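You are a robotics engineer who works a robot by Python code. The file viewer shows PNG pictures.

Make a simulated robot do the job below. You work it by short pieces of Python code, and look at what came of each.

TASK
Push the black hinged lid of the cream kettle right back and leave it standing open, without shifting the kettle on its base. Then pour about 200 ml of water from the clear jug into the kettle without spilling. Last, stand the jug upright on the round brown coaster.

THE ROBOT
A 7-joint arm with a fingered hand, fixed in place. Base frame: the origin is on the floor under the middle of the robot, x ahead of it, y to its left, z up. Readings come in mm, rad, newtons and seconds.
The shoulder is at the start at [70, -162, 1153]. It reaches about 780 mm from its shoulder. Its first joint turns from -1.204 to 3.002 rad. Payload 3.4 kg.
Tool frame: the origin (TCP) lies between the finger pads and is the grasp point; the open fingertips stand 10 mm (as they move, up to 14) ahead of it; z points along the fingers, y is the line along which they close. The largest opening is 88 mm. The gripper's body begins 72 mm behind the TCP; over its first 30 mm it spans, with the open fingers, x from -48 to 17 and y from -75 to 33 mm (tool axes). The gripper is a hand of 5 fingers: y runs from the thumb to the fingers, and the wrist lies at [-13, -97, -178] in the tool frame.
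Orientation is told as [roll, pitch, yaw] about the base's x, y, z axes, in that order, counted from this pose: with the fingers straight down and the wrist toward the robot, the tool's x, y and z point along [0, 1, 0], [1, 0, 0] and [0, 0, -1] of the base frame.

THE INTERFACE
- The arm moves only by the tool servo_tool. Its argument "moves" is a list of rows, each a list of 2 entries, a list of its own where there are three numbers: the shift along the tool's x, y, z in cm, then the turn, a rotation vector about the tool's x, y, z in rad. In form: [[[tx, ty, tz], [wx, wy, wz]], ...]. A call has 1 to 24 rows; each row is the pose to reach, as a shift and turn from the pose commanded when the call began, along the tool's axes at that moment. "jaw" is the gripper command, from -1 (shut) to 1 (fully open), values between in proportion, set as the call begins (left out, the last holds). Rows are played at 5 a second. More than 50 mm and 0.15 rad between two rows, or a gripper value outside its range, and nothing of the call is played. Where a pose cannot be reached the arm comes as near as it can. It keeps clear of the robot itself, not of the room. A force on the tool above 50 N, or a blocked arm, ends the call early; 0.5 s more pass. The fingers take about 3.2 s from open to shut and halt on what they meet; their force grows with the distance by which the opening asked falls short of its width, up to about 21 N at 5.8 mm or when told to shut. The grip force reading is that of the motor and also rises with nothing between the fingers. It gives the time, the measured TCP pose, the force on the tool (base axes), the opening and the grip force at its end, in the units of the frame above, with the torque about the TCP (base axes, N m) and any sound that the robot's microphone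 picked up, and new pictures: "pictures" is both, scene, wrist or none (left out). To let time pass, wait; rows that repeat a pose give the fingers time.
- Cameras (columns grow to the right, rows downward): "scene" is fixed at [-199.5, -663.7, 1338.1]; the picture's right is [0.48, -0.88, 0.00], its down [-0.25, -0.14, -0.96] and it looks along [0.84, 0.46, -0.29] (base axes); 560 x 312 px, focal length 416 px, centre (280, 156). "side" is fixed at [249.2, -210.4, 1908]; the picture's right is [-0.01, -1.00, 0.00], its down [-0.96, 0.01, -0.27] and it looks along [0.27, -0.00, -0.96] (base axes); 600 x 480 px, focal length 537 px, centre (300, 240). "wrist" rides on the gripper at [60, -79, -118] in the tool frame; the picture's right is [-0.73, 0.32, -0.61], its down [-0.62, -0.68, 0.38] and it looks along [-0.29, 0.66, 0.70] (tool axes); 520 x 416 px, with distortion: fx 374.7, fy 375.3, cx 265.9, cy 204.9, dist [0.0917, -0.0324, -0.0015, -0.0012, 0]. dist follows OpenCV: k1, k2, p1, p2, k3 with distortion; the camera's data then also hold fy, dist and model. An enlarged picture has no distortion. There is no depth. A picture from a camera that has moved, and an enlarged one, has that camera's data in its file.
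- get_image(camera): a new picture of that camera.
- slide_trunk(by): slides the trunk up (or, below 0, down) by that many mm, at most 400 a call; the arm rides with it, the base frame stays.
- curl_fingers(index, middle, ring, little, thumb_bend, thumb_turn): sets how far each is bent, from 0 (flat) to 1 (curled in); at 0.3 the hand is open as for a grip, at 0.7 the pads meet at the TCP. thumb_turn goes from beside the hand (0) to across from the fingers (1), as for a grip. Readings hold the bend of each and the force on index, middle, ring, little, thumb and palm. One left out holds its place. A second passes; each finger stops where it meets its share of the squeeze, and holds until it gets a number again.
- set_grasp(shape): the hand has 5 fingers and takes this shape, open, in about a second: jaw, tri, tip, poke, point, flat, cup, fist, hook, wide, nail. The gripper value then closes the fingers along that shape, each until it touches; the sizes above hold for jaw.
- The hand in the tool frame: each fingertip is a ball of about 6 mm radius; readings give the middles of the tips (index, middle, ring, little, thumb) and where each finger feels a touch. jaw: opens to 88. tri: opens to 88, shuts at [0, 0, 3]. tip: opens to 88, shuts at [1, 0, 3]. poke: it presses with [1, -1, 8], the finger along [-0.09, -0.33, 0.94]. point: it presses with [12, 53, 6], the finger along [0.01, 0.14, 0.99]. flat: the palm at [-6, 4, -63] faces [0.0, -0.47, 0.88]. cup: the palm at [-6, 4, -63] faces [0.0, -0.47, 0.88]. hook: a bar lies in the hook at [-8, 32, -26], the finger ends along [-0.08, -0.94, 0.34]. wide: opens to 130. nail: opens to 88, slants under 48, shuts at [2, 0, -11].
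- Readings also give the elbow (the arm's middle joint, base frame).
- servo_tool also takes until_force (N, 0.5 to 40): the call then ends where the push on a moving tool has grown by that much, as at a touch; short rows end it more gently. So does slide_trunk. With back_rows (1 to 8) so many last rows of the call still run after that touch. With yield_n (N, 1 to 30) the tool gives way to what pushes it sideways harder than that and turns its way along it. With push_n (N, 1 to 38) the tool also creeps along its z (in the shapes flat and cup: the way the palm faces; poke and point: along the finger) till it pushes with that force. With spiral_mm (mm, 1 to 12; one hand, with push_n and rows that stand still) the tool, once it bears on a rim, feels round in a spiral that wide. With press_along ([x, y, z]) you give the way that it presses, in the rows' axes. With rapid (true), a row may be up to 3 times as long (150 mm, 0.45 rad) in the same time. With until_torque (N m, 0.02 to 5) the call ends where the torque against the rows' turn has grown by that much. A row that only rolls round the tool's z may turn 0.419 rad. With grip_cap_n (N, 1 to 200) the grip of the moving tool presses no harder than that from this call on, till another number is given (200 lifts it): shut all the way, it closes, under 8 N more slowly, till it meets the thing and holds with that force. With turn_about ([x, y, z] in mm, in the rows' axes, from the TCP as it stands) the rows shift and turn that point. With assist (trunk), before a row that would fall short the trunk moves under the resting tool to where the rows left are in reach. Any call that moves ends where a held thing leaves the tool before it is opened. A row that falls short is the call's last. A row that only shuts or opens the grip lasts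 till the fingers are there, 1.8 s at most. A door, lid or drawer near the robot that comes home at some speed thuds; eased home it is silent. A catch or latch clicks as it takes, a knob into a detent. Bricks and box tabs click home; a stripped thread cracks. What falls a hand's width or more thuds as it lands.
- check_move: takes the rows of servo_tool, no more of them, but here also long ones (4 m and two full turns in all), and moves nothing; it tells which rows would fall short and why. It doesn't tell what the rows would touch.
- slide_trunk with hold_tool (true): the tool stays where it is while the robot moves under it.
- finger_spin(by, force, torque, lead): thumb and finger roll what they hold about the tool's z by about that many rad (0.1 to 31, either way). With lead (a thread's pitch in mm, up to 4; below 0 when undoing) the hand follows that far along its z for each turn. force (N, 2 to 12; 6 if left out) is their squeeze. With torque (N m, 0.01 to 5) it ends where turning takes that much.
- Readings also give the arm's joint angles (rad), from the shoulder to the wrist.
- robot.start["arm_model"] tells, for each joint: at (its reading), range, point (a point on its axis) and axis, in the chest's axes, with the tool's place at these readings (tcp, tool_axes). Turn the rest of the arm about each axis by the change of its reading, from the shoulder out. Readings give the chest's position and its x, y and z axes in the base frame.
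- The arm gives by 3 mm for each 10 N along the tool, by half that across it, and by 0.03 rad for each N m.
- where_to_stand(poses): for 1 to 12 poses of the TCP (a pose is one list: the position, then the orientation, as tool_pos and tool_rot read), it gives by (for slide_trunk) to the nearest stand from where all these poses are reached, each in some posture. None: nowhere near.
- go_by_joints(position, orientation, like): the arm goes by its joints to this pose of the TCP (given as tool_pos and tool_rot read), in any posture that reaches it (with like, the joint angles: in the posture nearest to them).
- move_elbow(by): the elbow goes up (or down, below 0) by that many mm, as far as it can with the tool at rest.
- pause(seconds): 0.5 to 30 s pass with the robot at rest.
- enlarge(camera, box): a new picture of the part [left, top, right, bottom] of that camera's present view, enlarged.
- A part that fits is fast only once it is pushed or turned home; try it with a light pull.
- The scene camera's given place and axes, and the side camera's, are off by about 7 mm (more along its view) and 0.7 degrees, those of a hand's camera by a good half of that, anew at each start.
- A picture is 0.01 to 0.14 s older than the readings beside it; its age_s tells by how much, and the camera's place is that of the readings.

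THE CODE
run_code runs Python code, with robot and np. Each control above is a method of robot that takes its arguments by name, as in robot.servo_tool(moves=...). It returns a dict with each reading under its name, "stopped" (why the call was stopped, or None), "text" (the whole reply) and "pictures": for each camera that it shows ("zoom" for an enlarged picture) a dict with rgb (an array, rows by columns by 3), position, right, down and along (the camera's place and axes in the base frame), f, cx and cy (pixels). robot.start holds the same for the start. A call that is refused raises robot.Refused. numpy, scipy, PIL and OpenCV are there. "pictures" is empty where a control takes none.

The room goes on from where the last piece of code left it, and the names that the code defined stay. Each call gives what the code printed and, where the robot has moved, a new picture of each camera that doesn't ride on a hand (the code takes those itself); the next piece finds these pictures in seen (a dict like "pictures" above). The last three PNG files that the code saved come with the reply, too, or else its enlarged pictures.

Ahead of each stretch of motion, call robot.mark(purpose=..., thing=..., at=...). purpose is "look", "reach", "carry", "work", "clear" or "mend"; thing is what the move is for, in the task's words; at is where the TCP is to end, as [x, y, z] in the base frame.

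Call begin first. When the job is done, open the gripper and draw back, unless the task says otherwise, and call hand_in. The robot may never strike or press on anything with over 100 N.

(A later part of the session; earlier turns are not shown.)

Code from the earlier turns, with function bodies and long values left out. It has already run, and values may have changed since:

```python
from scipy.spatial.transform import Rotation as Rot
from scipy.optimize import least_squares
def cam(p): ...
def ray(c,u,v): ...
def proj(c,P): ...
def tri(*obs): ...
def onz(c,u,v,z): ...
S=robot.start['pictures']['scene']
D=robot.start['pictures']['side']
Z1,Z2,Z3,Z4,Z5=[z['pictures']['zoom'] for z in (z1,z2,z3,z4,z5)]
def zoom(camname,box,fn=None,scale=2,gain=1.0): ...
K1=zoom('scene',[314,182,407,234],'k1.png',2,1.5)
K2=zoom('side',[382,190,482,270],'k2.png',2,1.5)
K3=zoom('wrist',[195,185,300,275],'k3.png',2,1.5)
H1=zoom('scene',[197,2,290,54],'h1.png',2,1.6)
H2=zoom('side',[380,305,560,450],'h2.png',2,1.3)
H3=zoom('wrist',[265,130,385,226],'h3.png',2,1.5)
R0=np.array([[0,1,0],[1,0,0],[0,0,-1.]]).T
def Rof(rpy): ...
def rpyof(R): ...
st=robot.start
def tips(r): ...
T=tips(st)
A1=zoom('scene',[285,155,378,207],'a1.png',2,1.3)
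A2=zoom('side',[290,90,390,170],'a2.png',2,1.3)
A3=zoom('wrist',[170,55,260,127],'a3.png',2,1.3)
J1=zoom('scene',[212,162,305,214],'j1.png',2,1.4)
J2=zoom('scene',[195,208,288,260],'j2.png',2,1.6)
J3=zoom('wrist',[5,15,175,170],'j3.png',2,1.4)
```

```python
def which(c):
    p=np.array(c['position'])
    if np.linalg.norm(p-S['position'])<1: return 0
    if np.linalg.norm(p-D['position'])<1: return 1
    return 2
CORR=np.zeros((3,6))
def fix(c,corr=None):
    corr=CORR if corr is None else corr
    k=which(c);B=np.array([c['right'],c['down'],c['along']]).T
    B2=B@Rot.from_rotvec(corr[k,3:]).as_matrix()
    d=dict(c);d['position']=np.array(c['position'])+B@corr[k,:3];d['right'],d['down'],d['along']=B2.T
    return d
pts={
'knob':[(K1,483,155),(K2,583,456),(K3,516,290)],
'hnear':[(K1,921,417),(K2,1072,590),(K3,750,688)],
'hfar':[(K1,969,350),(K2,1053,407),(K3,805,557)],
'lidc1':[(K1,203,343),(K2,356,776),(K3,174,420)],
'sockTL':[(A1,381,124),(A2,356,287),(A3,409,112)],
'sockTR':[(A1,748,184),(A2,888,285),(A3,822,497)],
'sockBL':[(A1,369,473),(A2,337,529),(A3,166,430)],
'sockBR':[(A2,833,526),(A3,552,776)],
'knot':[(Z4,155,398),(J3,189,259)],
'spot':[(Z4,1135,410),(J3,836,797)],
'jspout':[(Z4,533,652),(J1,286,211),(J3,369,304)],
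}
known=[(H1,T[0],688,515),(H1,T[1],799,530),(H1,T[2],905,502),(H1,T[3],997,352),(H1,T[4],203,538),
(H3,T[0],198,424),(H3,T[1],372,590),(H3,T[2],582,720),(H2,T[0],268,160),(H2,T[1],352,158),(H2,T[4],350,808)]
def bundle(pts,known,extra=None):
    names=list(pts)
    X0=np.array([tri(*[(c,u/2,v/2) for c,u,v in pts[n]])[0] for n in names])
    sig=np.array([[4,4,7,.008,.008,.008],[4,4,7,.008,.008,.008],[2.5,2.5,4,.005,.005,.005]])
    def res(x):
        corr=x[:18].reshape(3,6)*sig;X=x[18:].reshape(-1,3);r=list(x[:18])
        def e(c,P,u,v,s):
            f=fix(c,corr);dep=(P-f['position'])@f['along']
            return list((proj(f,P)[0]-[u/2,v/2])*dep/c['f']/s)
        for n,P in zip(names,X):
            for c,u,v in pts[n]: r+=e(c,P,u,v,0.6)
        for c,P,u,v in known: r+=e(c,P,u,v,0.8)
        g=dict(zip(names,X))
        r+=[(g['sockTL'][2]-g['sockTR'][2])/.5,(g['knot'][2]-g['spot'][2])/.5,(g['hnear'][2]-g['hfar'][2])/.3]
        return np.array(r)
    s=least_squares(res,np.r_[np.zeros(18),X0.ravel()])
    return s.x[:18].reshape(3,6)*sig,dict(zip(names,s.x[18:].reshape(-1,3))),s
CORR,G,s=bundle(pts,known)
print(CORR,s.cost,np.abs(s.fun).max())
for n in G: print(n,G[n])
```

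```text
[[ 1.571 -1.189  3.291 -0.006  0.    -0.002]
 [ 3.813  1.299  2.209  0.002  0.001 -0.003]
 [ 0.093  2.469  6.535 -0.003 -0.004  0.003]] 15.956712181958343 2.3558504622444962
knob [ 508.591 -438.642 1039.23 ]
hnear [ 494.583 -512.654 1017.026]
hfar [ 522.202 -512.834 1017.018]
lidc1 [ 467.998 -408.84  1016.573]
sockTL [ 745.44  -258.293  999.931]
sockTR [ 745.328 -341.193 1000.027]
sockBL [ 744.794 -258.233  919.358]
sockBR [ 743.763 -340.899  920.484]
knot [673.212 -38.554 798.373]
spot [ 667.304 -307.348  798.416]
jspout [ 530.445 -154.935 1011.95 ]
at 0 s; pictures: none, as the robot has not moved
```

```python
def circfit(obs,x0,fixz=None):
    def res(x):
        z=x[2] if fixz is None else fixz
        r=[]
        for c,pl in obs:
            f=fix(c)
            a=np.linspace(0,2*np.pi,1440)
            q=proj(f,np.stack([x[0]+x[3]*np.cos(a),x[1]+x[3]*np.sin(a),np.full_like(a,z)],1))*2
            dep=(np.array([x[0],x[1],z])-f['position'])@f['along']
            for u,v in pl:
                i=np.argmin(np.hypot(q[:-1,0]-u,q[:-1,1]-v));t=q[i+1]-q[i];t/=np.linalg.norm(t)
                r.append(((u-q[i,0])*t[1]-(v-q[i,1])*t[0])*dep/c['f']/2)
        if fixz is not None: r.append(x[2]-fixz)
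        return np.array(r)
    s=least_squares(res,x0,diff_step=1e-4);return s.x,np.abs(s.fun).max()
rim=circfit([(Z4,[(357,400),(368,330),(405,268),(480,208),(570,186),(660,200),(745,255),(787,325),(799,390),(790,450)]),
 (J1,[(270,145),(320,88),(420,59),(530,52),(640,63),(730,90),(769,135),(740,172),(680,195)]),
 (J3,[(375,113),(420,77),(475,67),(560,82),(650,128),(720,190),(757,260),(762,320),(735,370),(690,392)])],[580,-165,1010,48])
print('rim',rim)
wat=circfit([(J2,[(465,300),(500,347),(600,388),(720,401),(850,387),(950,350),(1000,305)]),
 (J3,[(220,580),(270,645),(350,695),(460,720),(545,705)]),(Z4,[(400,700),(460,775),(540,815),(610,824),(700,805),(780,745),(825,670)])],[580,-165,860,55])
print('water',wat)
C1=zoom('side',[130,140,230,220],'c1.png',2,1.3)
mug=circfit([(J2,[(222,605),(270,520),(370,472),(465,461),(570,475),(650,520),(684,590)])],[412,-218,900,42],fixz=896)
print('mug',mug)
JC=rim[0][:2]
def sil(c,u,v,C=None):
    C=JC if C is None else C
    o,d=ray(fix(c),u/2,v/2);t=((C-o[:2])@d[:2])/(d[:2]@d[:2]);p=o+t*d
    return round(p[2],1),round(np.linalg.norm(p[:2]-C),1)
print('L',[sil(J1,u,v) for u,v in [(279,300),(279,360),(274,420),(266,500),(256,600)]],[sil(J2,u,v) for u,v in [(463,10),(455,100),(448,180),(445,250),(448,320),(455,400),(461,455)]])
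print('R',[sil(J1,u,v) for u,v in [(772,200),(769,260),(770,330),(777,420),(788,520),(799,600)]],[sil(J2,u,v) for u,v in [(998,10),(1010,110),(1021,200),(1024,260),(1020,330),(1012,420),(1003,520)]])
print('W L',[sil(J3,u,v) for u,v in [(350,170),(335,225),(300,287),(250,370),(205,450),(185,520),(176,600)]])
print('W R',[sil(J3,u,v) for u,v in [(720,400),(692,445),(665,520),(635,600),(605,655),(560,712),(510,765)]])
print('base',[ (lambda p:np.linalg.norm(p[:2]-JC).round(1))(onz(fix(c),u/2,v/2,802)) for c,u,v in [(Z4,610,866),(Z4,500,838),(Z4,740,820),(J3,400,799),(J3,270,765),(J2,960,592)]])
sp=G['jspout'][:2]-JC;print('spout dir',np.degrees(np.arctan2(sp[1],sp[0])),np.linalg.norm(sp))
print('handle top', onz(fix(Z4),668/2,44/2,985)[:2]-JC, onz(fix(Z4),622/2,258/2,985)[:2]-JC)
```

```text
rim (array([ 593.104, -166.338, 1009.957,   49.067]), np.float64(0.8310018102474682))
water (array([ 592.808, -166.534,  861.988,   58.711]), np.float64(2.5191010803225136))
mug (array([ 414.562, -222.059,  896.   ,   38.832]), np.float64(1.0827428395576022))
L [(np.float64(976.8), np.float64(47.8)), (np.float64(964.0), np.float64(48.1)), (np.float64(951.2), np.float64(49.5)), (np.float64(934.1), np.float64(51.6)), (np.float64(912.4), np.float64(54.3))] [(np.float64(920.7), np.float64(53.4)), (np.float64(901.0), np.float64(55.6)), (np.float64(883.3), np.float64(57.6)), (np.float64(867.7), np.float64(58.7)), (np.float64(851.8), np.float64(58.6)), (np.float64(833.4), np.float64(57.7)), (np.float64(820.6), np.float64(56.9))]
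R [(np.float64(995.9), np.float64(50.3)), (np.float64(983.2), np.float64(49.7)), (np.float64(968.3), np.float64(49.8)), (np.float64(948.9), np.float64(51.2)), (np.float64(927.1), np.float64(53.5)), (np.float64(909.5), np.float64(55.7))] [(np.float64(917.9), np.float64(54.7)), (np.float64(895.8), np.float64(57.2)), (np.float64(875.6), np.float64(59.4)), (np.float64(862.0), np.float64(60.1)), (np.float64(845.9), np.float64(59.3)), (np.float64(825.0), np.float64(57.7)), (np.float64(801.5), np.float64(55.8))]
W L [(np.float64(995.2), np.float64(49.3)), (np.float64(975.1), np.float64(48.3)), (np.float64(948.7), np.float64(50.9)), (np.float64(910.3), np.float64(55.4)), (np.float64(870.3), np.float64(59.3)), (np.float64(834.8), np.float64(58.5)), (np.float64(792.0), np.float64(54.1))]
W R [(np.float64(987.4), np.float64(49.6)), (np.float64(966.3), np.float64(49.5)), (np.float64(933.9), np.float64(53.9)), (np.float64(895.9), np.float64(58.7)), (np.float64(864.8), np.float64(60.0)), (np.float64(825.5), np.float64(57.9)), (np.float64(783.0), np.float64(53.7))]
base [np.float64(55.1), np.float64(56.9), np.float64(53.3), np.float64(54.5), np.float64(55.7), np.float64(55.5)]
spout dir 169.68570010116443 63.68888622852803
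handle top [ 95.497 -18.693] [41.752 -8.058]
at 0 s; pictures: c1.png
```

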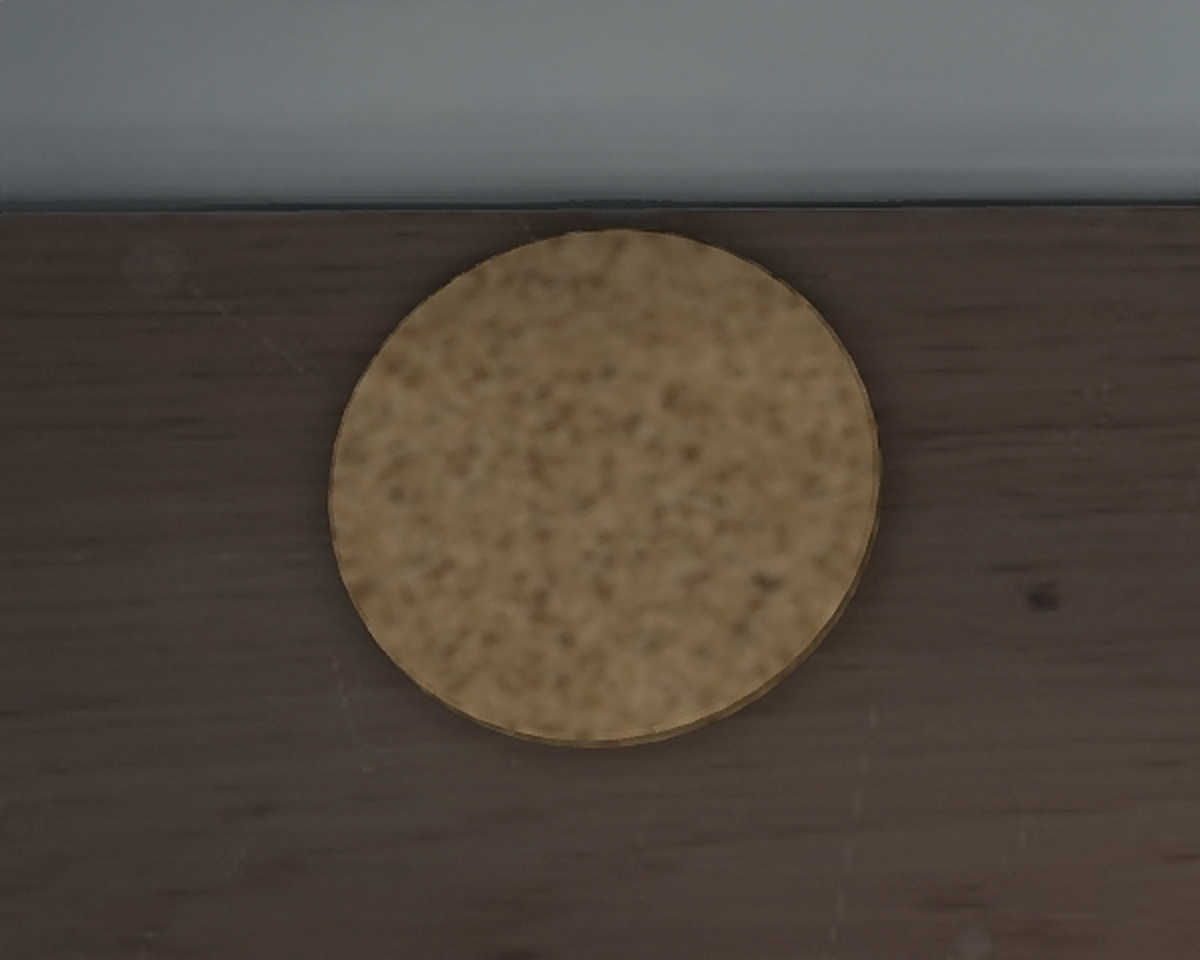

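```python
JC=np.array([593.3,-167.0])
co=circfit([(C1,[(330,495),(375,355),(480,262),(620,229),(760,268),(850,365),(876,470),(835,610),(730,706),(595,740),(450,706),(360,612)]),
 (J2,[(35,130),(90,70),(180,39),(280,31),(380,48),(445,105),(400,162),(310,198),(210,210),(110,196)])],[693,45,804,50])
print('coaster',co)
print('table back',[onz(fix(C1),u/2,v/2,799) for u,v in [(100,212),(1100,207)]],[onz(fix(A2),u/2,v/2,799) for u,v in [(100,800),(1100,795)]])
def onplane(c,u,v,p0,n):
    o,d=ray(c,u,v);return o+d*((np.array(p0)-o)@n)/(d@n)
ha=np.radians(-10.7);hd=np.array([np.cos(ha),np.sin(ha),0]);hn=np.array([-hd[1],hd[0],0])
J0=np.r_[JC,799]
for off in (0,-8,8):
  print(off,'inner',[(round((p-J0)@hd),round(p[2])) for p in [onplane(fix(c),u/2,v/2,J0+off*hn,hn) for c,u,v in [(J1,780,197),(J1,800,230),(J1,809,290),(J1,803,370),(J1,785,470)]]])
  print(off,'outer',[(round((p-J0)@hd),round(p[2])) for p in [onplane(fix(c),u/2,v/2,J0+off*hn,hn) for c,u,v in [(J1,790,128),(J1,850,168),(J1,885,230),(J1,897,310),(J1,888,420),(J1,862,540),(J1,840,620),(J2,1015,125)]]])
def onx(c,u,v,x): return onplane(fix(c),u,v,[x,0,0],np.array([1.,0,0]))
print('bracket bottom',onx(S,349,54,750),onx(S,141,48,750),'top of pic',onx(S,345,0,750))
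for z in (1300,1350,1400,1450,1500): print(z,onz(fix(D),300,91,z),onz(fix(D),558,89,z))
print('glass',tri((fix(D),216,298),(fix(Z3),74,211)))
print('white mug',tri((fix(D),139,294),(fix(S),129,221)))
print('kettle rim',circfit([(K2,[(400,838),(520,897),(650,915),(800,880),(930,810)]),(K1,[(300,445),(450,490),(600,506),(760,496),(860,465)]),(K3,[(190,530),(280,660),(400,745),(530,773),(640,752)])],[508,-452,1012,58]))
print('kettle base',[onz(fix(Z1),u,v,820) for u,v in [(85,250),(150,368),(235,388),(330,345),(130,150)]])
print('k spout',tri((fix(K2),68/2,510/2),(fix(K1),76/2,236/2),(fix(K3),90/2,68/2)))
print('k handle',tri((fix(Z1),505,178),(fix(Z2),388,150)))
```

```text
coaster (array([694.865,  41.594, 803.455,  50.022]), np.float64(2.0494002915309664))
table back [array([750.776, 139.379, 799.   ]), array([750.085, -46.583, 799.   ])] [array([ 749.933, -217.862,  799.   ]), array([ 749.241, -404.254,  799.   ])]
0 inner [(80, 974), (87, 965), (90, 950), (88, 932), (82, 911)]
0 outer [(83, 989), (104, 974), (116, 956), (120, 936), (117, 911), (108, 886), (101, 869), (91, 859)]
-8 inner [(70, 979), (77, 969), (80, 955), (78, 937), (72, 916)]
-8 outer [(74, 993), (94, 979), (106, 961), (110, 941), (107, 917), (98, 891), (91, 875), (81, 865)]
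8 inner [(90, 969), (96, 960), (100, 945), (98, 927), (91, 906)]
8 outer [(93, 984), (113, 969), (126, 951), (130, 931), (127, 906), (118, 880), (111, 863), (100, 853)]
bracket bottom [ 750.    -329.536 1281.498] [ 750.     334.511 1279.566] top of pic [ 750.    -313.818 1399.153]
1300 [ 613.249 -219.159 1300.   ] [ 613.213 -547.182 1300.   ]
1350 [ 583.13 -218.75 1350.  ] [ 583.097 -519.687 1350.   ]
1400 [ 553.01  -218.341 1400.   ] [ 552.98  -492.192 1400.   ]
1450 [ 522.891 -217.932 1450.   ] [ 522.864 -464.697 1450.   ]
1500 [ 492.772 -217.523 1500.   ] [ 492.748 -437.202 1500.   ]
glass (array([418.866, -59.847, 893.079]), [1.9, 1.9])
white mug (array([426.396,  86.672, 896.835]), [0.6, 0.6])
kettle rim (array([ 509.245, -451.078, 1011.336,   60.316]), np.float64(0.9016367692063989))
kettle base [array([ 510.229, -360.119,  820.   ]), array([ 432.474, -398.174,  820.   ]), array([ 419.122, -451.536,  820.   ]), array([ 446.207, -514.245,  820.   ]), array([ 577.833, -392.833,  820.   ])]
k spout (array([ 509.908, -370.663, 1011.832]), [0.6, 1.3, 1.6])
k handle (array([ 509.031, -572.699,  983.715]), [1.8, 1.8])
at 0 s; pictures: none, as the robot has not moved
```

```python
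AM=robot.start['arm_model']
qa=np.array(AM['at']);qr=np.array(AM['range']);PT=np.array(AM['point']);AX=np.array(AM['axis']);AX/=np.linalg.norm(AX,axis=1)[:,None]
TCP0=np.array(AM['tcp']);TA=np.array(AM['tool_axes']).T
CH=np.array(st['chest position']);CA=np.array(st['chest axes']).T
def fk(q,dz=0):
    R=np.eye(3);t=np.zeros(3);P=[]
    for i in range(7):
        P.append(R@PT[i]+t)
        Ri=Rot.from_rotvec(AX[i]*(q[i]-qa[i])).as_matrix()
        t=t+R@(PT[i]-Ri@PT[i]);R=R@Ri
    o=CH+[0,0,dz]
    return CA@(R@TCP0+t)+o,CA@R@TA,np.array(P)@CA.T+o
print(fk(np.array(st['joint angles']))[0],fk(np.array(st['joint angles']))[2][[1,3,5]])
def ik(p,R,q0,dz=0,ez=None):
    def res(q):
        pp,RR,P=fk(q,dz)
        r=list(pp-p)+list(300*Rot.from_matrix(RR@R.T).as_rotvec())+list(0.3*(q-q0))
        if ez is not None: r.append(0.05*(P[3,2]-ez))
        return np.array(r)
    s=least_squares(res,np.clip(q0,qr[:,0]+1e-3,qr[:,1]-1e-3),bounds=(qr[:,0],qr[:,1]))
    return s.x,np.linalg.norm(s.fun[:6]),fk(s.x,dz)[2]
def Rx(a): return Rot.from_euler('x',a,degrees=True).as_matrix()
def Ry(a): return Rot.from_euler('y',a,degrees=True).as_matrix()
def Rz(a): return Rot.from_euler('z',a,degrees=True).as_matrix()
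RS=np.array([[0,0,1],[0,-1,0],[1,0,0.]]).T   # thumb up, fingers along +X
def side(alpha,pitch=0,roll=0): return Rz(alpha)@Ry(pitch)@Rx(roll)@RS
KN=G['knob'];HG=(G['hnear']+G['hfar'])/2
q=np.array(st['joint angles'])
poses=[('knob',KN,Rx(5)@R0),('lid open',HG+Rx(105)@(KN-HG),Rx(50)@R0)]
Rg=side(77,10);pg=np.r_[JC,938]+Rg@[0,0,6]
poses.append(('pre',np.r_[JC,975]+side(45,10)@[0,0,-70],side(45,10)))
poses.append(('grasp',pg,Rg))
RJ0=Rz(169.5)
Rrel=RJ0.T@Rg;prel=RJ0.T@(pg-J0)
LIP=np.array([64,0,212.])
KC=np.array([509.2,-451.1,1012])
for beta in (10,25):
  for th in (0,40,65,85):
    RJ=Rz(beta)@Ry(th);L=KC+Rz(beta)@[-20,0,30] if th>50 else KC+np.array([-30,50,230 if th==0 else 130])
    pj=L-RJ@LIP
    poses.append((f'pour{beta},{th}',pj+RJ@prel,RJ@Rrel))
RJ=Rz(108);poses.append(('coaster',np.array([690,42,804])+RJ@prel,RJ@Rrel))
for n,p,R in poses:
    print(n,p.round(),robot.where_to_stand(poses=[list(p)+list(rpyof(R))])['text'][:100])
    for ez in (900,1000,1100):
        qq,e,P=ik(p,R,np.array([.5,.8,0,1.4,1.5,-.5,0]),0,ez)
        print('    ',qq.round(2),round(e,1),P[3].round(),P[5].round())
```

```text
[ 261.249 -348.554 1317.991] [[  69.763 -161.272 1152.515]
 [ -57.246 -359.593 1354.47 ]
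 [ 164.168 -361.161 1495.703]]
knob [ 509. -439. 1039.] by: 0.0
     [ 0.88  1.22 -0.37  1.47  1.31 -1.41  0.07] 0.7 [ 177. -448. 1099.] [ 411. -467. 1215.]
     [ 0.88  1.22 -0.38  1.47  1.31 -1.41  0.07] 0.3 [ 177. -448. 1099.] [ 412. -467. 1215.]
     [ 0.89  1.22 -0.39  1.47  1.31 -1.41  0.07] 0.0 [ 177. -448. 1100.] [ 412. -467. 1215.]
lid open [ 509. -553. 1083.] by: None
     [ 1.89  1.2  -2.11  0.48  2.86 -1.41 -0.47] 59.9 [ 201. -441. 1180.] [ 373. -640. 1184.]
     [ 1.89  1.2  -2.11  0.48  2.86 -1.41 -0.47] 59.8 [ 201. -441. 1180.] [ 373. -640. 1185.]
     [ 1.89  1.2  -2.12  0.48  2.86 -1.41 -0.47] 59.8 [ 201. -441. 1180.] [ 373. -640. 1185.]
pre [ 545. -216.  987.] by: 0.0
     [ 0.08  0.59 -0.01  2.1   0.37 -0.67  1.75] 0.0 [ 118. -334.  899.] [ 351. -273. 1006.]
     [ 0.25  1.05 -0.5   2.1  -0.17 -0.61  2.68] 0.0 [ 135. -423.  999.] [ 351. -273. 1006.]
     [ 0.49  1.19 -0.85  2.1  -0.34 -0.66  3.  ] 0.2 [ 151. -439. 1042.] [ 351. -273. 1006.]
grasp [ 595. -161.  937.] by: 0.0
     [ 0.39  0.39  0.04  1.47  1.46 -0.89  0.43] 0.0 [ 206. -281.  900.] [ 460. -312.  955.]
     [ 0.66  0.9  -0.86  1.47  2.53 -0.29 -0.04] 0.0 [ 213. -390.  999.] [ 460. -312.  955.]
     [ 0.75  0.94 -1.02  1.47  2.86 -0.26 -0.3 ] 0.3 [ 219. -396. 1015.] [ 460. -312.  956.]
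pour10,0 [ 417. -418. 1168.] by: 0.0
     [ 1.04 -0.29  0.59  1.67  0.95  1.41 -0.9 ] 0.5 [ 341.  -89. 1021.] [ 489. -230. 1186.]
     [ 1.04 -0.29  0.6   1.67  0.95  1.41 -0.9 ] 0.1 [ 341.  -89. 1021.] [ 490. -230. 1186.]
     [ 1.15 -0.4   0.79  1.67  0.79  1.28 -0.79] 0.2 [ 344.  -59. 1050.] [ 490. -230. 1187.]
pour10,40 [ 385. -424. 1127.] by: 0.0
     [ 0.56 -0.    0.27  1.85  1.08  1.41 -1.45] 0.0 [ 256. -168.  905.] [ 445. -237. 1074.]
     [ 0.78 -0.4   0.75  1.85  0.61  1.01 -1.07] 0.1 [290. -58. 960.] [ 445. -238. 1074.]
     [ 0.78 -0.4   0.75  1.84  0.61  1.01 -1.07] 0.4 [291. -58. 961.] [ 446. -238. 1074.]
pour10,65 [ 398. -477. 1069.] by: 0.0
     [ 0.54 -0.18  0.72  1.71  0.67  0.94 -1.19] 0.0 [ 246. -125.  900.] [ 428. -296.  982.]
     [ 0.88 -0.4   1.23  1.71 -0.05  0.8  -0.62] 0.2 [303. -65. 972.] [ 428. -296.  982.]
     [ 0.89 -0.4   1.24  1.71 -0.07  0.8  -0.61] 0.8 [304. -65. 973.] [ 428. -297.  982.]
pour10,85 [ 412. -474. 1100.] by: 0.0
     [ 0.54 -0.2   0.75  1.81  0.51  0.66 -1.38] 0.0 [ 245. -119.  900.] [ 409. -299.  997.]
     [ 0.84 -0.4   1.17  1.81 -0.32  0.62 -0.68] 0.2 [296. -65. 964.] [ 410. -299.  997.]
     [ 0.84 -0.4   1.18  1.81 -0.33  0.62 -0.68] 0.7 [297. -65. 965.] [ 410. -300.  997.]
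pour25,0 [ 423. -434. 1168.] by: 0.0
     [ 0.88 -0.13  0.37  1.88  1.38  1.41 -1.2 ] 0.2 [ 323. -133.  976.] [ 445. -233. 1186.]
     [ 0.96 -0.29  0.55  1.88  1.24  1.21 -1.15] 0.0 [ 330.  -88. 1000.] [ 445. -233. 1186.]
     [ 1.05 -0.4   0.71  1.88  1.12  1.06 -1.08] 0.2 [ 333.  -58. 1026.] [ 445. -233. 1187.]
pour25,40 [ 394. -447. 1127.] by: 0.0
     [ 0.53 -0.14  0.46  2.01  1.23  1.   -1.43] 0.0 [ 248. -131.  900.] [ 404. -252. 1074.]
     [ 0.73 -0.4   0.77  2.01  0.88  0.67 -1.18] 0.1 [279. -59. 947.] [ 404. -252. 1074.]
     [ 0.73 -0.4   0.77  2.01  0.87  0.67 -1.18] 0.4 [279. -59. 948.] [ 404. -252. 1074.]
pour25,65 [ 408. -505. 1069.] by: 0.0
     [ 0.55 -0.2   0.87  1.82  0.6   0.55 -0.96] 0.0 [ 245. -120.  900.] [ 390. -322.  982.]
     [ 1.02 -0.39  1.49  1.82 -0.72  0.59  0.13] 0.0 [323. -69. 999.] [ 390. -322.  982.]
     [ 1.43 -0.32  2.02  1.82 -1.27  0.98  0.49] 0.0 [ 366.  -88. 1099.] [ 390. -322.  982.]
pour25,85 [ 422. -498. 1100.] by: 0.0
     [ 0.55 -0.19  0.89  1.9   0.23  0.32 -0.88] 0.0 [ 245. -123.  899.] [ 373. -330.  997.]
     [ 1.02 -0.38  1.48  1.9  -1.17  0.63  0.28] 0.0 [324. -72. 999.] [ 373. -330.  997.]
     [ 1.43 -0.32  1.97  1.9  -1.53  1.07  0.41] 0.0 [ 366.  -88. 1099.] [ 373. -330.  997.]
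coaster [696.  44. 942.] by: -400.0
     [ 0.69 -0.36 -0.39  0.96  1.85  0.95 -0.4 ] 0.2 [272. -42. 949.] [499.  89. 960.]
     [ 1.02 -0.07 -1.3   0.96  2.65  1.35 -0.05] 0.0 [ 335. -112.  999.] [499.  90. 960.]
     [ 1.14 -0.05 -1.54  0.95  2.86  1.4   0.08] 0.1 [ 349. -116. 1024.] [499.  90. 960.]
at 0 s; pictures: scene, side
```

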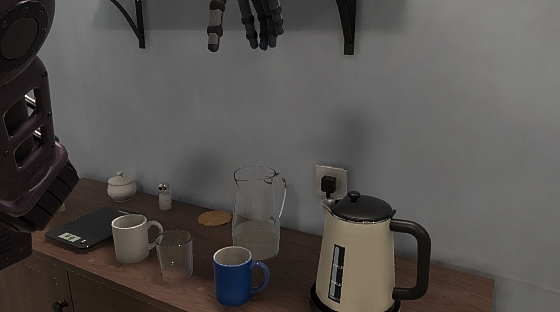

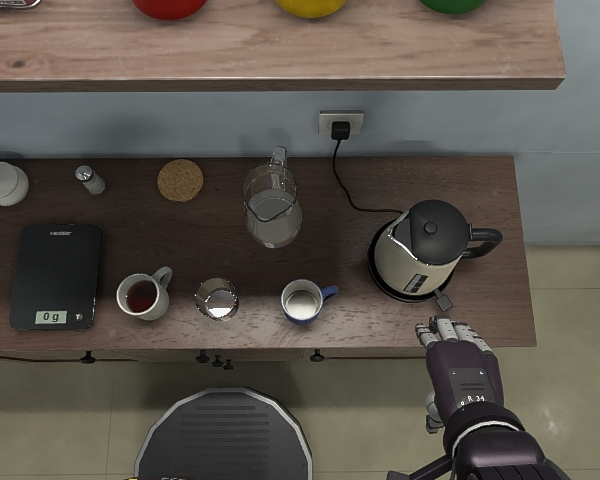

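```python
def wts(*pp):
    return robot.where_to_stand(poses=[[float(a) for a in list(p)+list(rpyof(R))] for p,R in pp])['text'][:60]
def lidpose(a,gam,dl=30,off=np.array([1,0,3.])):
    R=Rx(a)@Rz(dl)@Rx(-gam)@R0
    return HG+Rx(a)@(KN-HG)-R@off,R
for dl in (25,35,45):
    for a,g in ((0,20),(50,42),(105,70),(115,75)):
        p,R=lidpose(a,g,dl)
        qq,e,P=ik(p,R,np.array([1,1.4,-.5,1.2,1.5,-1,0]),0,1200)
        print(dl,a,g,wts((p,R)),qq.round(2),round(e,1),P[3].round(),P[5].round())
for al in (15,22,28,35,45):
    out=[]
    for pit in (0,10,20,30):
        R=side(al,pit);p=np.array([686,42,943])+R@[0,0,6]
        out.append(wts((p,R)))
    print(al,out)
```

```text
25 0 20 by: 0.0 [ 2.39  1.37 -2.33  1.63  1.56 -0.91 -0.3 ] 0.0 [ 139. -460. 1198.] [ 400. -435. 1214.]
25 50 42 by: 0.0 [ 2.52  1.4  -2.46  1.21  2.35 -0.91 -0.73] 0.0 [ 129. -462. 1197.] [ 374. -554. 1226.]
25 105 70 by: None [ 1.73  1.27 -1.8   0.48  2.86 -1.23 -0.82] 0.1 [ 188. -448. 1165.] [ 351. -654. 1169.]
25 115 75 by: None [ 1.46  1.13 -0.86  0.18  2.2  -1.41 -0.75] 3.7 [ 221. -432. 1154.] [ 346. -663. 1153.]
35 0 20 by: 0.0 [ 2.4   1.37 -2.34  1.56  1.76 -0.89 -0.61] 0.0 [ 139. -460. 1198.] [ 401. -454. 1214.]
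35 50 42 by: 0.0 [ 2.56  1.41 -2.57  1.17  2.61 -0.9  -1.05] 0.0 [ 126. -464. 1193.] [ 366. -569. 1207.]
35 105 70 by: None [ 1.35  1.4  -1.31  0.74  2.86 -1.03 -0.9 ] 0.1 [ 148. -461. 1142.] [ 334. -646. 1141.]
35 115 75 by: None [ 1.23  1.37 -1.17  0.65  2.86 -1.06 -0.84] 0.1 [ 156. -459. 1133.] [ 331. -654. 1126.]
45 0 20 by: 0.0 [ 2.35  1.36 -2.31  1.47  1.96 -0.93 -0.92] 0.0 [ 144. -459. 1198.] [ 405. -472. 1214.]
45 50 42 by: 0.0 [ 2.45  1.41 -2.53  1.1   2.86 -0.96 -1.36] 0.0 [ 129. -464. 1188.] [ 362. -586. 1188.]
45 105 70 by: 0.0 [ 0.56  1.39 -0.41  0.87  2.86 -0.92 -1.02] 0.2 [ 127. -463. 1110.] [ 323. -638. 1111.]
45 115 75 by: 0.0 [ 0.48  1.37 -0.32  0.85  2.86 -0.88 -0.93] 0.2 [ 127. -462. 1102.] [ 319. -641. 1097.]
15 ['by: -300.0', 'by: -400.0', 'by: -100.0', 'by: -200.0']
22 ['by: -300.0', 'by: -200.0', 'by: -100.0', 'by: -100.0']
28 ['by: -300.0', 'by: -200.0', 'by: -100.0', 'by: -100.0']
35 ['by: -200.0', 'by: -200.0', 'by: -100.0', 'by: -100.0']
45 ['by: -200.0', 'by: -100.0', 'by: -100.0', 'by: -100.0']
at 0 s; pictures: scene, side
```

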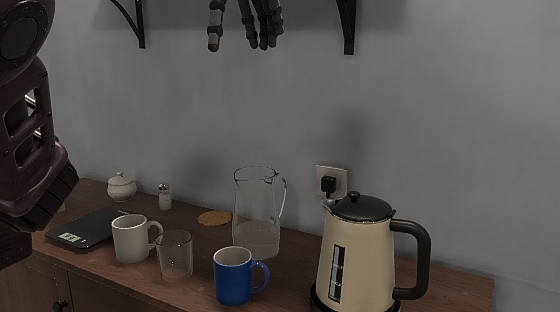

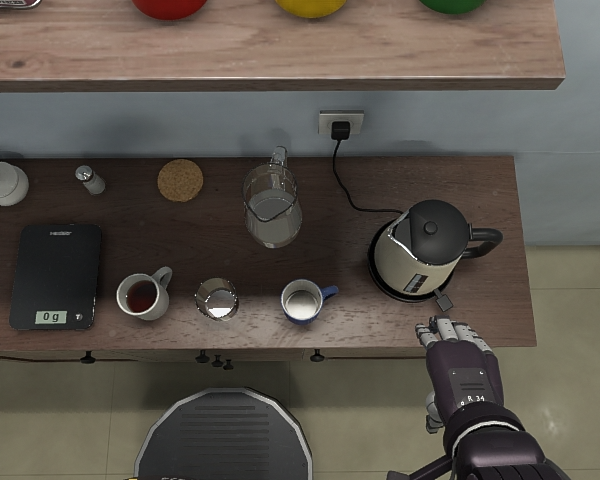

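```python
cur=robot.start
def pose(r=None):
    r=cur if r is None else r
    return np.array(r['tool_pos'],float),Rof(r['tool_rot'])
def rows_of(pl,ref=None):
    p0,Rr=pose() if ref is None else ref
    return [[[float(a) for a in Rr.T@(p-p0)/10],[float(a) for a in Rot.from_matrix(Rr.T@R).as_rotvec()]] for p,R in pl]
def chk(pl):
    r=robot.check_move(moves=rows_of(pl));return r
for dl in (35,45,55):
    pl=[lidpose(a,20+a*50/105,dl) for a in (0,20,40,60,80,95,105,115)]
    r=chk(pl);print(dl,r['text'])
print(r.keys())
def jugtool(pj,RJ): return pj+RJ@prel,RJ@Rrel
def liptool(L,beta,th):
    RJ=Rz(beta)@Ry(th);return jugtool(L-RJ@LIP,RJ)
pl=[lidpose(a,20+a*50/105,45) for a in (0,50,105)]
pl+=[(np.array([430,-520,1150]),pl[-1][1]),(np.array([460,-330,1100]),side(50,20)),(np.r_[JC,975]+side(45,10)@[0,0,-70],side(45,10)),(pg,Rg),(pg+[0,0,130],Rg)]
pl+=[jugtool(np.array([520,-180,960]),Rz(110)),jugtool(np.array([400,-290,1000]),Rz(60)@Ry(15)),liptool(KC+[-30,20,130],30,45),liptool(KC+[-20,-8,30],25,65),liptool(KC+[-20,-8,30],25,85)]
pl+=[liptool(KC+[-30,20,130],30,45),jugtool(np.array([400,-290,1000]),Rz(60)@Ry(15)),jugtool(np.array([560,-100,930]),Rz(110)),jugtool(np.array([688,42,804]),Rz(115))]
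print(chk(pl)['text'])
```

```text
35 would fall short: row 6, 7, 8 (row 6: joint 1, 5 at its end (1 is at the shoulder); short by 12.0 mm and 0.087 rad; another posture of the arm reaches the last pose; with assist the robot looks for a place from which the rows are in reach)
fingertips at the last pose, as now bent (base frame): [[547.0, -572.0, 1103.0], [551.0, -583.0, 1094.0], [551.0, -596.0, 1088.0], [543.0, -615.0, 1089.0], [466.0, -553.0, 1049.0]]
45 would fall short: row 5, 6, 7, 8 (row 5: joint 1, 5 at its end (1 is at the shoulder); short by 19.0 mm and 0.192 rad; another posture of the arm reaches the last pose; with assist the robot looks for a place from which the rows are in reach)
fingertips at the last pose, as now bent (base frame): [[542.0, -575.0, 1108.0], [546.0, -586.0, 1101.0], [546.0, -599.0, 1094.0], [536.0, -617.0, 1093.0], [472.0, -550.0, 1043.0]]
55 would fall short: row 4, 5, 6, 7, 8 (row 4: joint 1, 5 at its end (1 is at the shoulder); short by 14.0 mm and 0.157 rad; another posture of the arm reaches the last pose; with assist the robot looks for a place from which the rows are in reach)
fingertips at the last pose, as now bent (base frame): [[535.0, -577.0, 1113.0], [539.0, -588.0, 1106.0], [540.0, -601.0, 1100.0], [529.0, -619.0, 1097.0], [478.0, -548.0, 1037.0]]
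dict_keys(['stopped', 'text', 'would fall short', 'fingertips at the last pose, as now bent (base frame)', 'pictures'])
would fall short: row 3, 4, 9, 10, 11, 15, 16, 17 (row 3: joint 1, 5 at its end (1 is at the shoulder); short by 48.0 mm and 0.471 rad; another posture of the arm reaches the last pose; with assist the robot looks for a place from which the rows are in reach)
fingertips at the last pose, as now bent (base frame): [[715.0, 1.0, 944.0], [714.0, -1.0, 930.0], [709.0, -3.0, 917.0], [692.0, -8.0, 907.0], [675.0, 91.0, 939.0]]
at 0 s; pictures: scene, side
```

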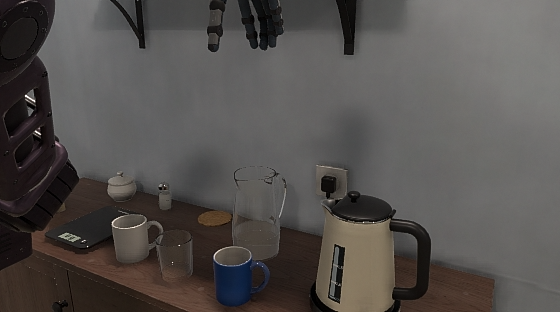

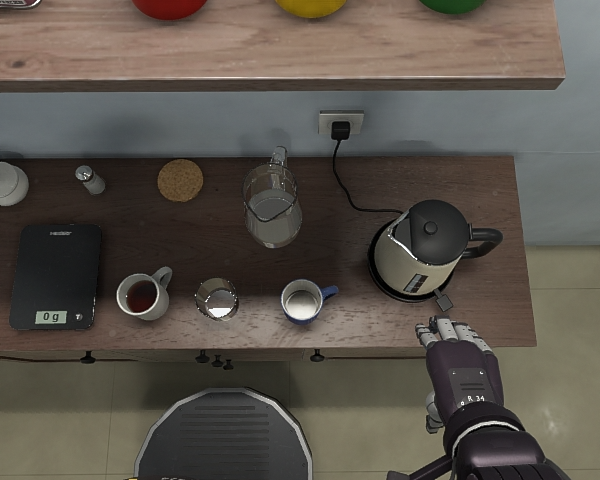

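```python
for al in (20,28,45):
    R=side(al,10);p=np.array([686,42,943])+R@[0,0,6]
    print(al,chk([(p,R)])['text'].split('\n')[0])
from scipy.spatial.transform import Slerp
def dens(pl,step=20,ang=0.08):
    out=[pl[0]]
    for (p0,Ra),(p1,Rb) in zip(pl[:-1],pl[1:]):
        rv=Rot.from_matrix(Ra.T@Rb).as_rotvec()
        n=int(max(1,np.ceil(np.linalg.norm(p1-p0)/step),np.ceil(np.linalg.norm(rv)/ang)))
        for k in range(1,n+1): out.append((p0+(p1-p0)*k/n,Ra@Rot.from_rotvec(rv*k/n).as_matrix()))
    return out
SH=np.array([69.8,-161.3,1152.5]);WR=np.array([-13,-97,-178.])
LU=np.linalg.norm(PT[3]-PT[1]);LF=np.linalg.norm(PT[5]-PT[1+2]);print(LU,LF)
def sweep(p,R,dz=0,seed=np.array([.6,.8,-.6,1.3,0,.8,1.5])):
    sh=SH+[0,0,dz];wv=p+R@WR-sh;d=np.linalg.norm(wv);n=wv/d
    a=(LU**2-LF**2+d*d)/(2*d);h=np.sqrt(max(LU**2-a*a,0))
    dn=np.array([0,0,-1.])+n[2]*n;dn/=np.linalg.norm(dn);ou=np.cross(dn,n)
    q=seed.copy()
    for sw in (110,90,70,50,30,10,-10,-30):
        E=sh+a*n+h*(np.cos(np.radians(sw))*dn+np.sin(np.radians(sw))*ou)
        def res(q):
            pp,RR,P=fk(q,dz);return np.r_[pp-p,300*Rot.from_matrix(RR@R.T).as_rotvec(),.2*(P[3]-E)]
        lo=np.array([-2,-1.5,-4,0,-7,0,-7]);hi=np.array([4,3,4,3,7,3,7])
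        s=least_squares(res,np.clip(q,lo+.01,hi-.01),bounds=(lo,hi));q=s.x.copy()
        q[[4,6]]=(q[[4,6]]+np.pi)%(2*np.pi)-np.pi
        m=np.minimum(q-qr[:,0],qr[:,1]-q).min()
        print('   sw',sw,q.round(2),'margin',round(m,2),'E',E.round(),'err',round(np.linalg.norm(s.fun[:6]),1))
for n,(p,R) in [('lid0',lidpose(0,20,40)),('lid105',lidpose(105,70,40)),('pre',(np.r_[JC,975]+side(50,5)@[0,0,-70],side(50,5))),('grasp',(pg,Rg)),('coaster',jugtool(np.array([688,42,804]),Rz(117)))]:
    print(n,(p+R@WR).round());sweep(p,R)
```

```text
20 would fall short: row 1 (row 1: joint 1, 6, 7 at its end (1 is at the shoulder); short by 222.0 mm and 0.576 rad; another posture of the arm reaches the last pose; with assist the robot looks for a place from which the rows are in reach)
28 would fall short: row 1 (row 1: joint 1, 7 at its end (1 is at the shoulder); short by 212.0 mm and 0.524 rad; another posture of the arm reaches the last pose; with assist the robot looks for a place from which the rows are in reach)
45 would fall short: row 1 (row 1: joint 1, 7 at its end (1 is at the shoulder); short by 195.0 mm and 0.436 rad; another posture of the arm reaches the last pose; with assist the robot looks for a place from which the rows are in reach)
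310.23861784117076 262.62739765683244
lid0 [ 403. -464. 1214.]
   sw 110 [ 2.72  1.21 -2.88  1.52 -1.    0.71  2.25] margin -0.31 E [ 143. -448. 1246.] err 0.0
   sw 90 [ 2.21  1.39 -2.12  1.52 -1.33  0.95  2.39] margin 0.45 E [ 142. -461. 1187.] err 0.0
   sw 70 [ 1.04  1.35 -0.7   1.52 -1.58  1.21  2.42] margin 0.21 E [ 155. -459. 1129.] err 0.0
   sw 50 [ 0.76  1.15 -0.15  1.52 -1.81  1.46  2.39] margin -0.05 E [ 180. -441. 1077.] err 0.0
   sw 30 [ 0.75  0.93  0.12  1.52 -2.05  1.7   2.3 ] margin -0.29 E [ 215. -410. 1038.] err 0.0
   sw 10 [ 0.82  0.71  0.34  1.52 -2.32  1.91  2.14] margin -0.5 E [ 255. -370. 1018.] err 0.0
   sw -10 [ 0.94  0.51  0.55  1.52 -2.65  2.07  1.92] margin -0.66 E [ 296. -326. 1018.] err 0.0
   sw -30 [ 1.09  0.34  0.76  1.52 -3.03  2.15  1.63] margin -0.74 E [ 332. -282. 1038.] err 0.0
lid105 [ 328. -643. 1126.]
   sw 110 [ 2.07  1.41 -2.41  0.81  0.29  0.97  1.94] margin 0.16 E [ 141. -463. 1167.] err 0.0
   sw 90 [ 1.21  1.44 -1.23  0.81 -0.13  0.96  2.12] margin 0.46 E [ 136. -464. 1138.] err 0.0
   sw 70 [ 0.68  1.35 -0.38  0.81 -0.54  1.    2.29] margin 0.41 E [ 140. -460. 1109.] err 0.0
   sw 50 [ 0.6   1.23  0.02  0.81 -0.91  1.1   2.41] margin 0.31 E [ 152. -452. 1083.] err 0.0
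   sw 30 [ 0.65  1.1   0.3   0.81 -1.26  1.23  2.49] margin 0.18 E [ 171. -441. 1064.] err 0.0
   sw 10 [ 0.75  0.99  0.54  0.81 -1.58  1.38  2.51] margin 0.03 E [ 196. -427. 1054.] err 0.0
   sw -10 [ 0.88  0.89  0.76  0.81 -1.89  1.53  2.49] margin -0.11 E [ 222. -413. 1054.] err 0.0
   sw -30 [ 1.02  0.81  0.97  0.81 -2.21  1.66  2.42] margin -0.24 E [ 246. -401. 1064.] err 0.0
pre [ 359. -295.  984.]
   sw 110 [ 1.37  1.24 -1.97  1.99  2.3   0.73  0.65] margin 0.53 E [ 190. -445. 1117.] err 0.0
   sw 90 [ 0.56  1.21 -0.98  1.99  2.46  0.51  0.26] margin 0.4 E [ 153. -442. 1050.] err 0.0
   sw 70 [ 0.18  1.   -0.41  1.99  2.92  0.37 -0.41] margin -0.05 E [ 126. -415.  984.] err 0.0
   sw 50 [ 0.07  0.74 -0.1   1.99 -2.73  0.4  -1.27] margin 0.14 E [ 114. -368.  925.] err 0.0
   sw 30 [ 0.07  0.47  0.12  1.99 -2.39  0.58 -1.82] margin 0.48 E [ 118. -305.  882.] err 0.0
   sw 10 [ 0.13  0.21  0.32  1.99 -2.28  0.8  -2.16] margin 0.53 E [ 137. -234.  858.] err 0.0
   sw -10 [ 0.25 -0.03  0.53  1.99 -2.28  1.04 -2.42] margin 0.37 E [ 169. -165.  858.] err 0.0
   sw -30 [ 0.41 -0.25  0.78  1.99 -2.35  1.27 -2.65] margin 0.14 E [ 210. -104.  882.] err 0.0
grasp [ 460. -312.  955.]
   sw 110 [ 1.31  0.98 -1.89  1.47  1.1   0.43  1.78] margin 0.68 E [ 256. -402. 1093.] err 0.0
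   sw 90 [ 0.92  0.98 -1.29  1.47  0.32  0.26  2.35] margin 0.66 E [ 229. -403. 1041.] err 0.0
   sw 70 [ 0.62  0.87 -0.77  1.47 -0.77  0.32 -3.06] margin -0.06 E [ 210. -385.  989.] err 0.0
   sw 50 [ 0.45  0.69 -0.38  1.47 -1.3   0.54 -2.75] margin 0.25 E [ 200. -350.  944.] err 0.0
   sw 30 [ 0.4   0.48 -0.07  1.47 -1.58  0.79 -2.7 ] margin 0.3 E [ 202. -302.  910.] err 0.0
   sw 10 [ 0.41  0.27  0.2   1.47 -1.8   1.03 -2.74] margin 0.26 E [ 214. -248.  892.] err 0.0
   sw -10 [ 0.48  0.06  0.46  1.47 -2.01  1.27 -2.83] margin 0.14 E [ 235. -194.  892.] err 0.0
   sw -30 [ 0.6  -0.11  0.74  1.47 -2.23  1.48 -2.96] margin -0.07 E [ 262. -146.  910.] err 0.0
coaster [492.  59. 960.]
   sw 110 [ 1.4   0.01 -2.05  1.12 -3.06  1.33  0.39] margin -0.2 E [ 372. -138. 1086.] err 0.0
   sw 90 [ 1.24  0.06 -1.74  1.12  2.98  1.32  0.18] margin -0.12 E [ 361. -152. 1046.] err 0.0
   sw 70 [ 1.07  0.06 -1.43  1.12  2.75  1.27 -0.02] margin 0.11 E [ 343. -153. 1006.] err 0.0
   sw 50 [ 0.9   0.01 -1.12  1.12  2.53  1.17 -0.2 ] margin 0.24 E [ 320. -140.  971.] err 0.0
   sw 30 [ 0.76 -0.08 -0.82  1.12  2.32  1.04 -0.37] margin 0.32 E [ 295. -115.  945.] err 0.0
   sw 10 [ 0.66 -0.22 -0.53  1.12  2.11  0.88 -0.52] margin 0.18 E [271. -81. 931.] err 0.0
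   sw -10 [ 0.59 -0.37 -0.24  1.12  1.91  0.7  -0.64] margin 0.03 E [251. -42. 931.] err 0.0
   sw -30 [ 0.57 -0.54  0.05  1.12  1.69  0.51 -0.72] margin -0.14 E [237.  -3. 945.] err 0.0
at 0 s; pictures: scene, side
```

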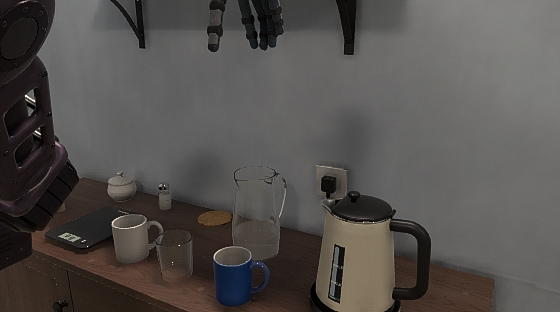

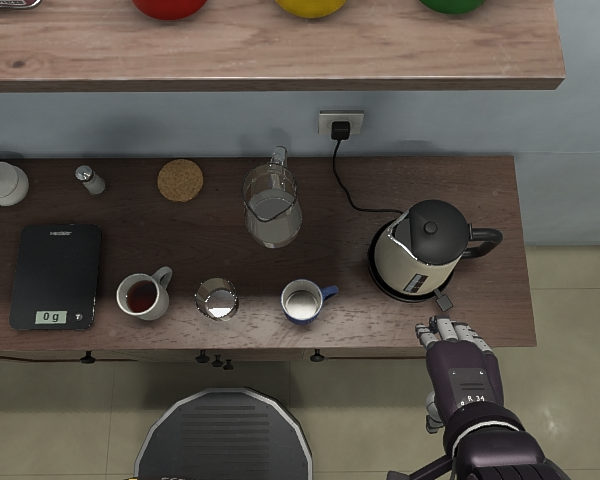

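```python
DL=40
p,R=lidpose(0,20,DL);ppre=p-40*R[:,2]
for ez in (1120,1135,1150,1165):
    qq,e,P=ik(ppre,R,np.array([1.04,1.35,-0.7,1.52,1.56,-1.21,-0.72]),0,ez);print(qq.round(2),round(e,1),P[3].round(),P[5].round())
qq,e,P=ik(ppre,R,np.array([1.04,1.35,-0.7,1.52,1.56,-1.21,-0.72]),0,1142)
q0=np.array(st['joint angles'])
for t in np.linspace(0,1,9):
    pp,RR,P=fk(q0+(qq-q0)*t);print(pp.round(),rpyof(RR).round(2),P[3].round(),P[5].round())
qpre=qq
```

```text
[ 0.99  1.29 -0.46  1.56  1.48 -1.4  -0.67] 0.0 [ 167. -454. 1120.] [ 394. -453. 1251.]
[ 1.12  1.34 -0.66  1.56  1.54 -1.33 -0.66] 0.0 [ 159. -458. 1135.] [ 394. -453. 1251.]
[ 1.33  1.38 -0.92  1.56  1.6  -1.26 -0.66] 0.0 [ 152. -460. 1150.] [ 394. -453. 1251.]
[ 1.61  1.41 -1.27  1.56  1.66 -1.2  -0.67] 0.0 [ 147. -462. 1164.] [ 394. -453. 1251.]
[ 261. -349. 1318.] [ 0. -0. -0.] [ -57. -360. 1354.] [ 164. -361. 1496.]
[ 273. -392. 1295.] [ 0.   -0.05  0.04] [ -49. -392. 1323.] [ 169. -409. 1468.]
[ 290. -427. 1265.] [-0.01 -0.08  0.1 ] [ -35. -419. 1290.] [ 182. -449. 1435.]
[ 314. -453. 1230.] [-0.03 -0.09  0.17] [ -15. -441. 1257.] [ 204. -479. 1398.]
[ 344. -469. 1194.] [-0.07 -0.1   0.25] [  12. -457. 1227.] [ 233. -497. 1362.]
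[ 378. -474. 1159.] [-0.12 -0.09  0.34] [  43. -467. 1199.] [ 269. -504. 1327.]
[ 417. -468. 1127.] [-0.18 -0.08  0.45] [  78. -471. 1175.] [ 309. -498. 1296.]
[ 458. -453. 1100.] [-0.26 -0.05  0.57] [ 116. -468. 1156.] [ 352. -481. 1271.]
[ 500. -428. 1080.] [-0.35 -0.    0.7 ] [ 155. -459. 1142.] [ 394. -453. 1251.]
at 0 s; pictures: none, as the robot has not moved
```

```python
def fl(a): return [float(x) for x in a]
def show(r):
    global cur;cur=r
    for k in ('stopped','clock','tool_pos','tool_rot','force','wrist_torque','opening','grip_force','finger forces','fingertips','bend','joint angles','elbow','chest position'):
        print(k,r.get(k))
    for k in r:
        if k not in robot.start and k not in('pictures',): print('**',k,r[k])
robot.mark(purpose='reach',thing='black hinged lid of the cream kettle',at=fl(p))
r=robot.set_grasp(shape='tip');print(r['fingertips'],r['bend'])
r=robot.go_by_joints(position=fl(ppre),orientation=fl(rpyof(R)),like=fl(qpre));show(r)
T1=tips(r)
B1=zoom('scene',[305,160,398,212],'b1.png',2,1.5)
B2=zoom('side',[375,185,475,265],'b2.png',2,1.4)
B3=zoom('wrist',[100,120,420,400],'b3.png',2,1.4)
for z in (B1,B2,B3): print((proj(fix(z),np.r_[T1,[KN]])*2).round())
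```

```text
[[1.1, 48.7, 2.7], [-6.9, -3.8, -34.4], [-20.9, -6.3, -41.8], [-30.7, -7.7, -47.0], [-0.2, -50.1, 0.0]] [0.31, 0.9, 0.92, 0.92, 0.33, 0.97]
stopped None
clock 3.9
tool_pos [500.0, -427.2, 1080.6]
tool_rot [-0.345, 0.0, 0.693]
force [-0.3, 0.0, -0.9]
wrist_torque [0.06, -0.05, 0.03]
opening 87.9
grip_force 0.1
finger forces [0.1, 0.0, 0.0, 0.0, 0.1, 0.0]
fingertips [[0.2, 49.0, 2.0], [-7.4, -2.9, -39.1], [-20.6, -6.4, -45.5], [-31.5, -7.3, -51.6], [-0.2, -50.1, 0.0]]
bend [0.31, 0.93, 0.95, 0.96, 0.3, 0.97]
joint angles [1.133, 1.349, -0.681, 1.576, 1.543, -1.314, -0.644]
elbow [156.8, -460.5, 1140.0]
chest position [0.4, -3.7, 1157.0]
[[ 415.   86.]
 [ 497.  -63.]
 [ 573. -127.]
 [ 631. -189.]
 [ 638.  288.]
 [ 592.  419.]]
[[407. 228.]
 [711. 445.]
 [809. 391.]
 [880. 332.]
 [923. 764.]
 [666. 516.]]
[[ 627.  192.]
 [ 806.  397.]
 [ 936.  482.]
 [1057.  537.]
 [ 370.  840.]
 [ 358.  516.]]
at 4 s; pictures: scene, side, b1.png, b2.png, b3.png
```

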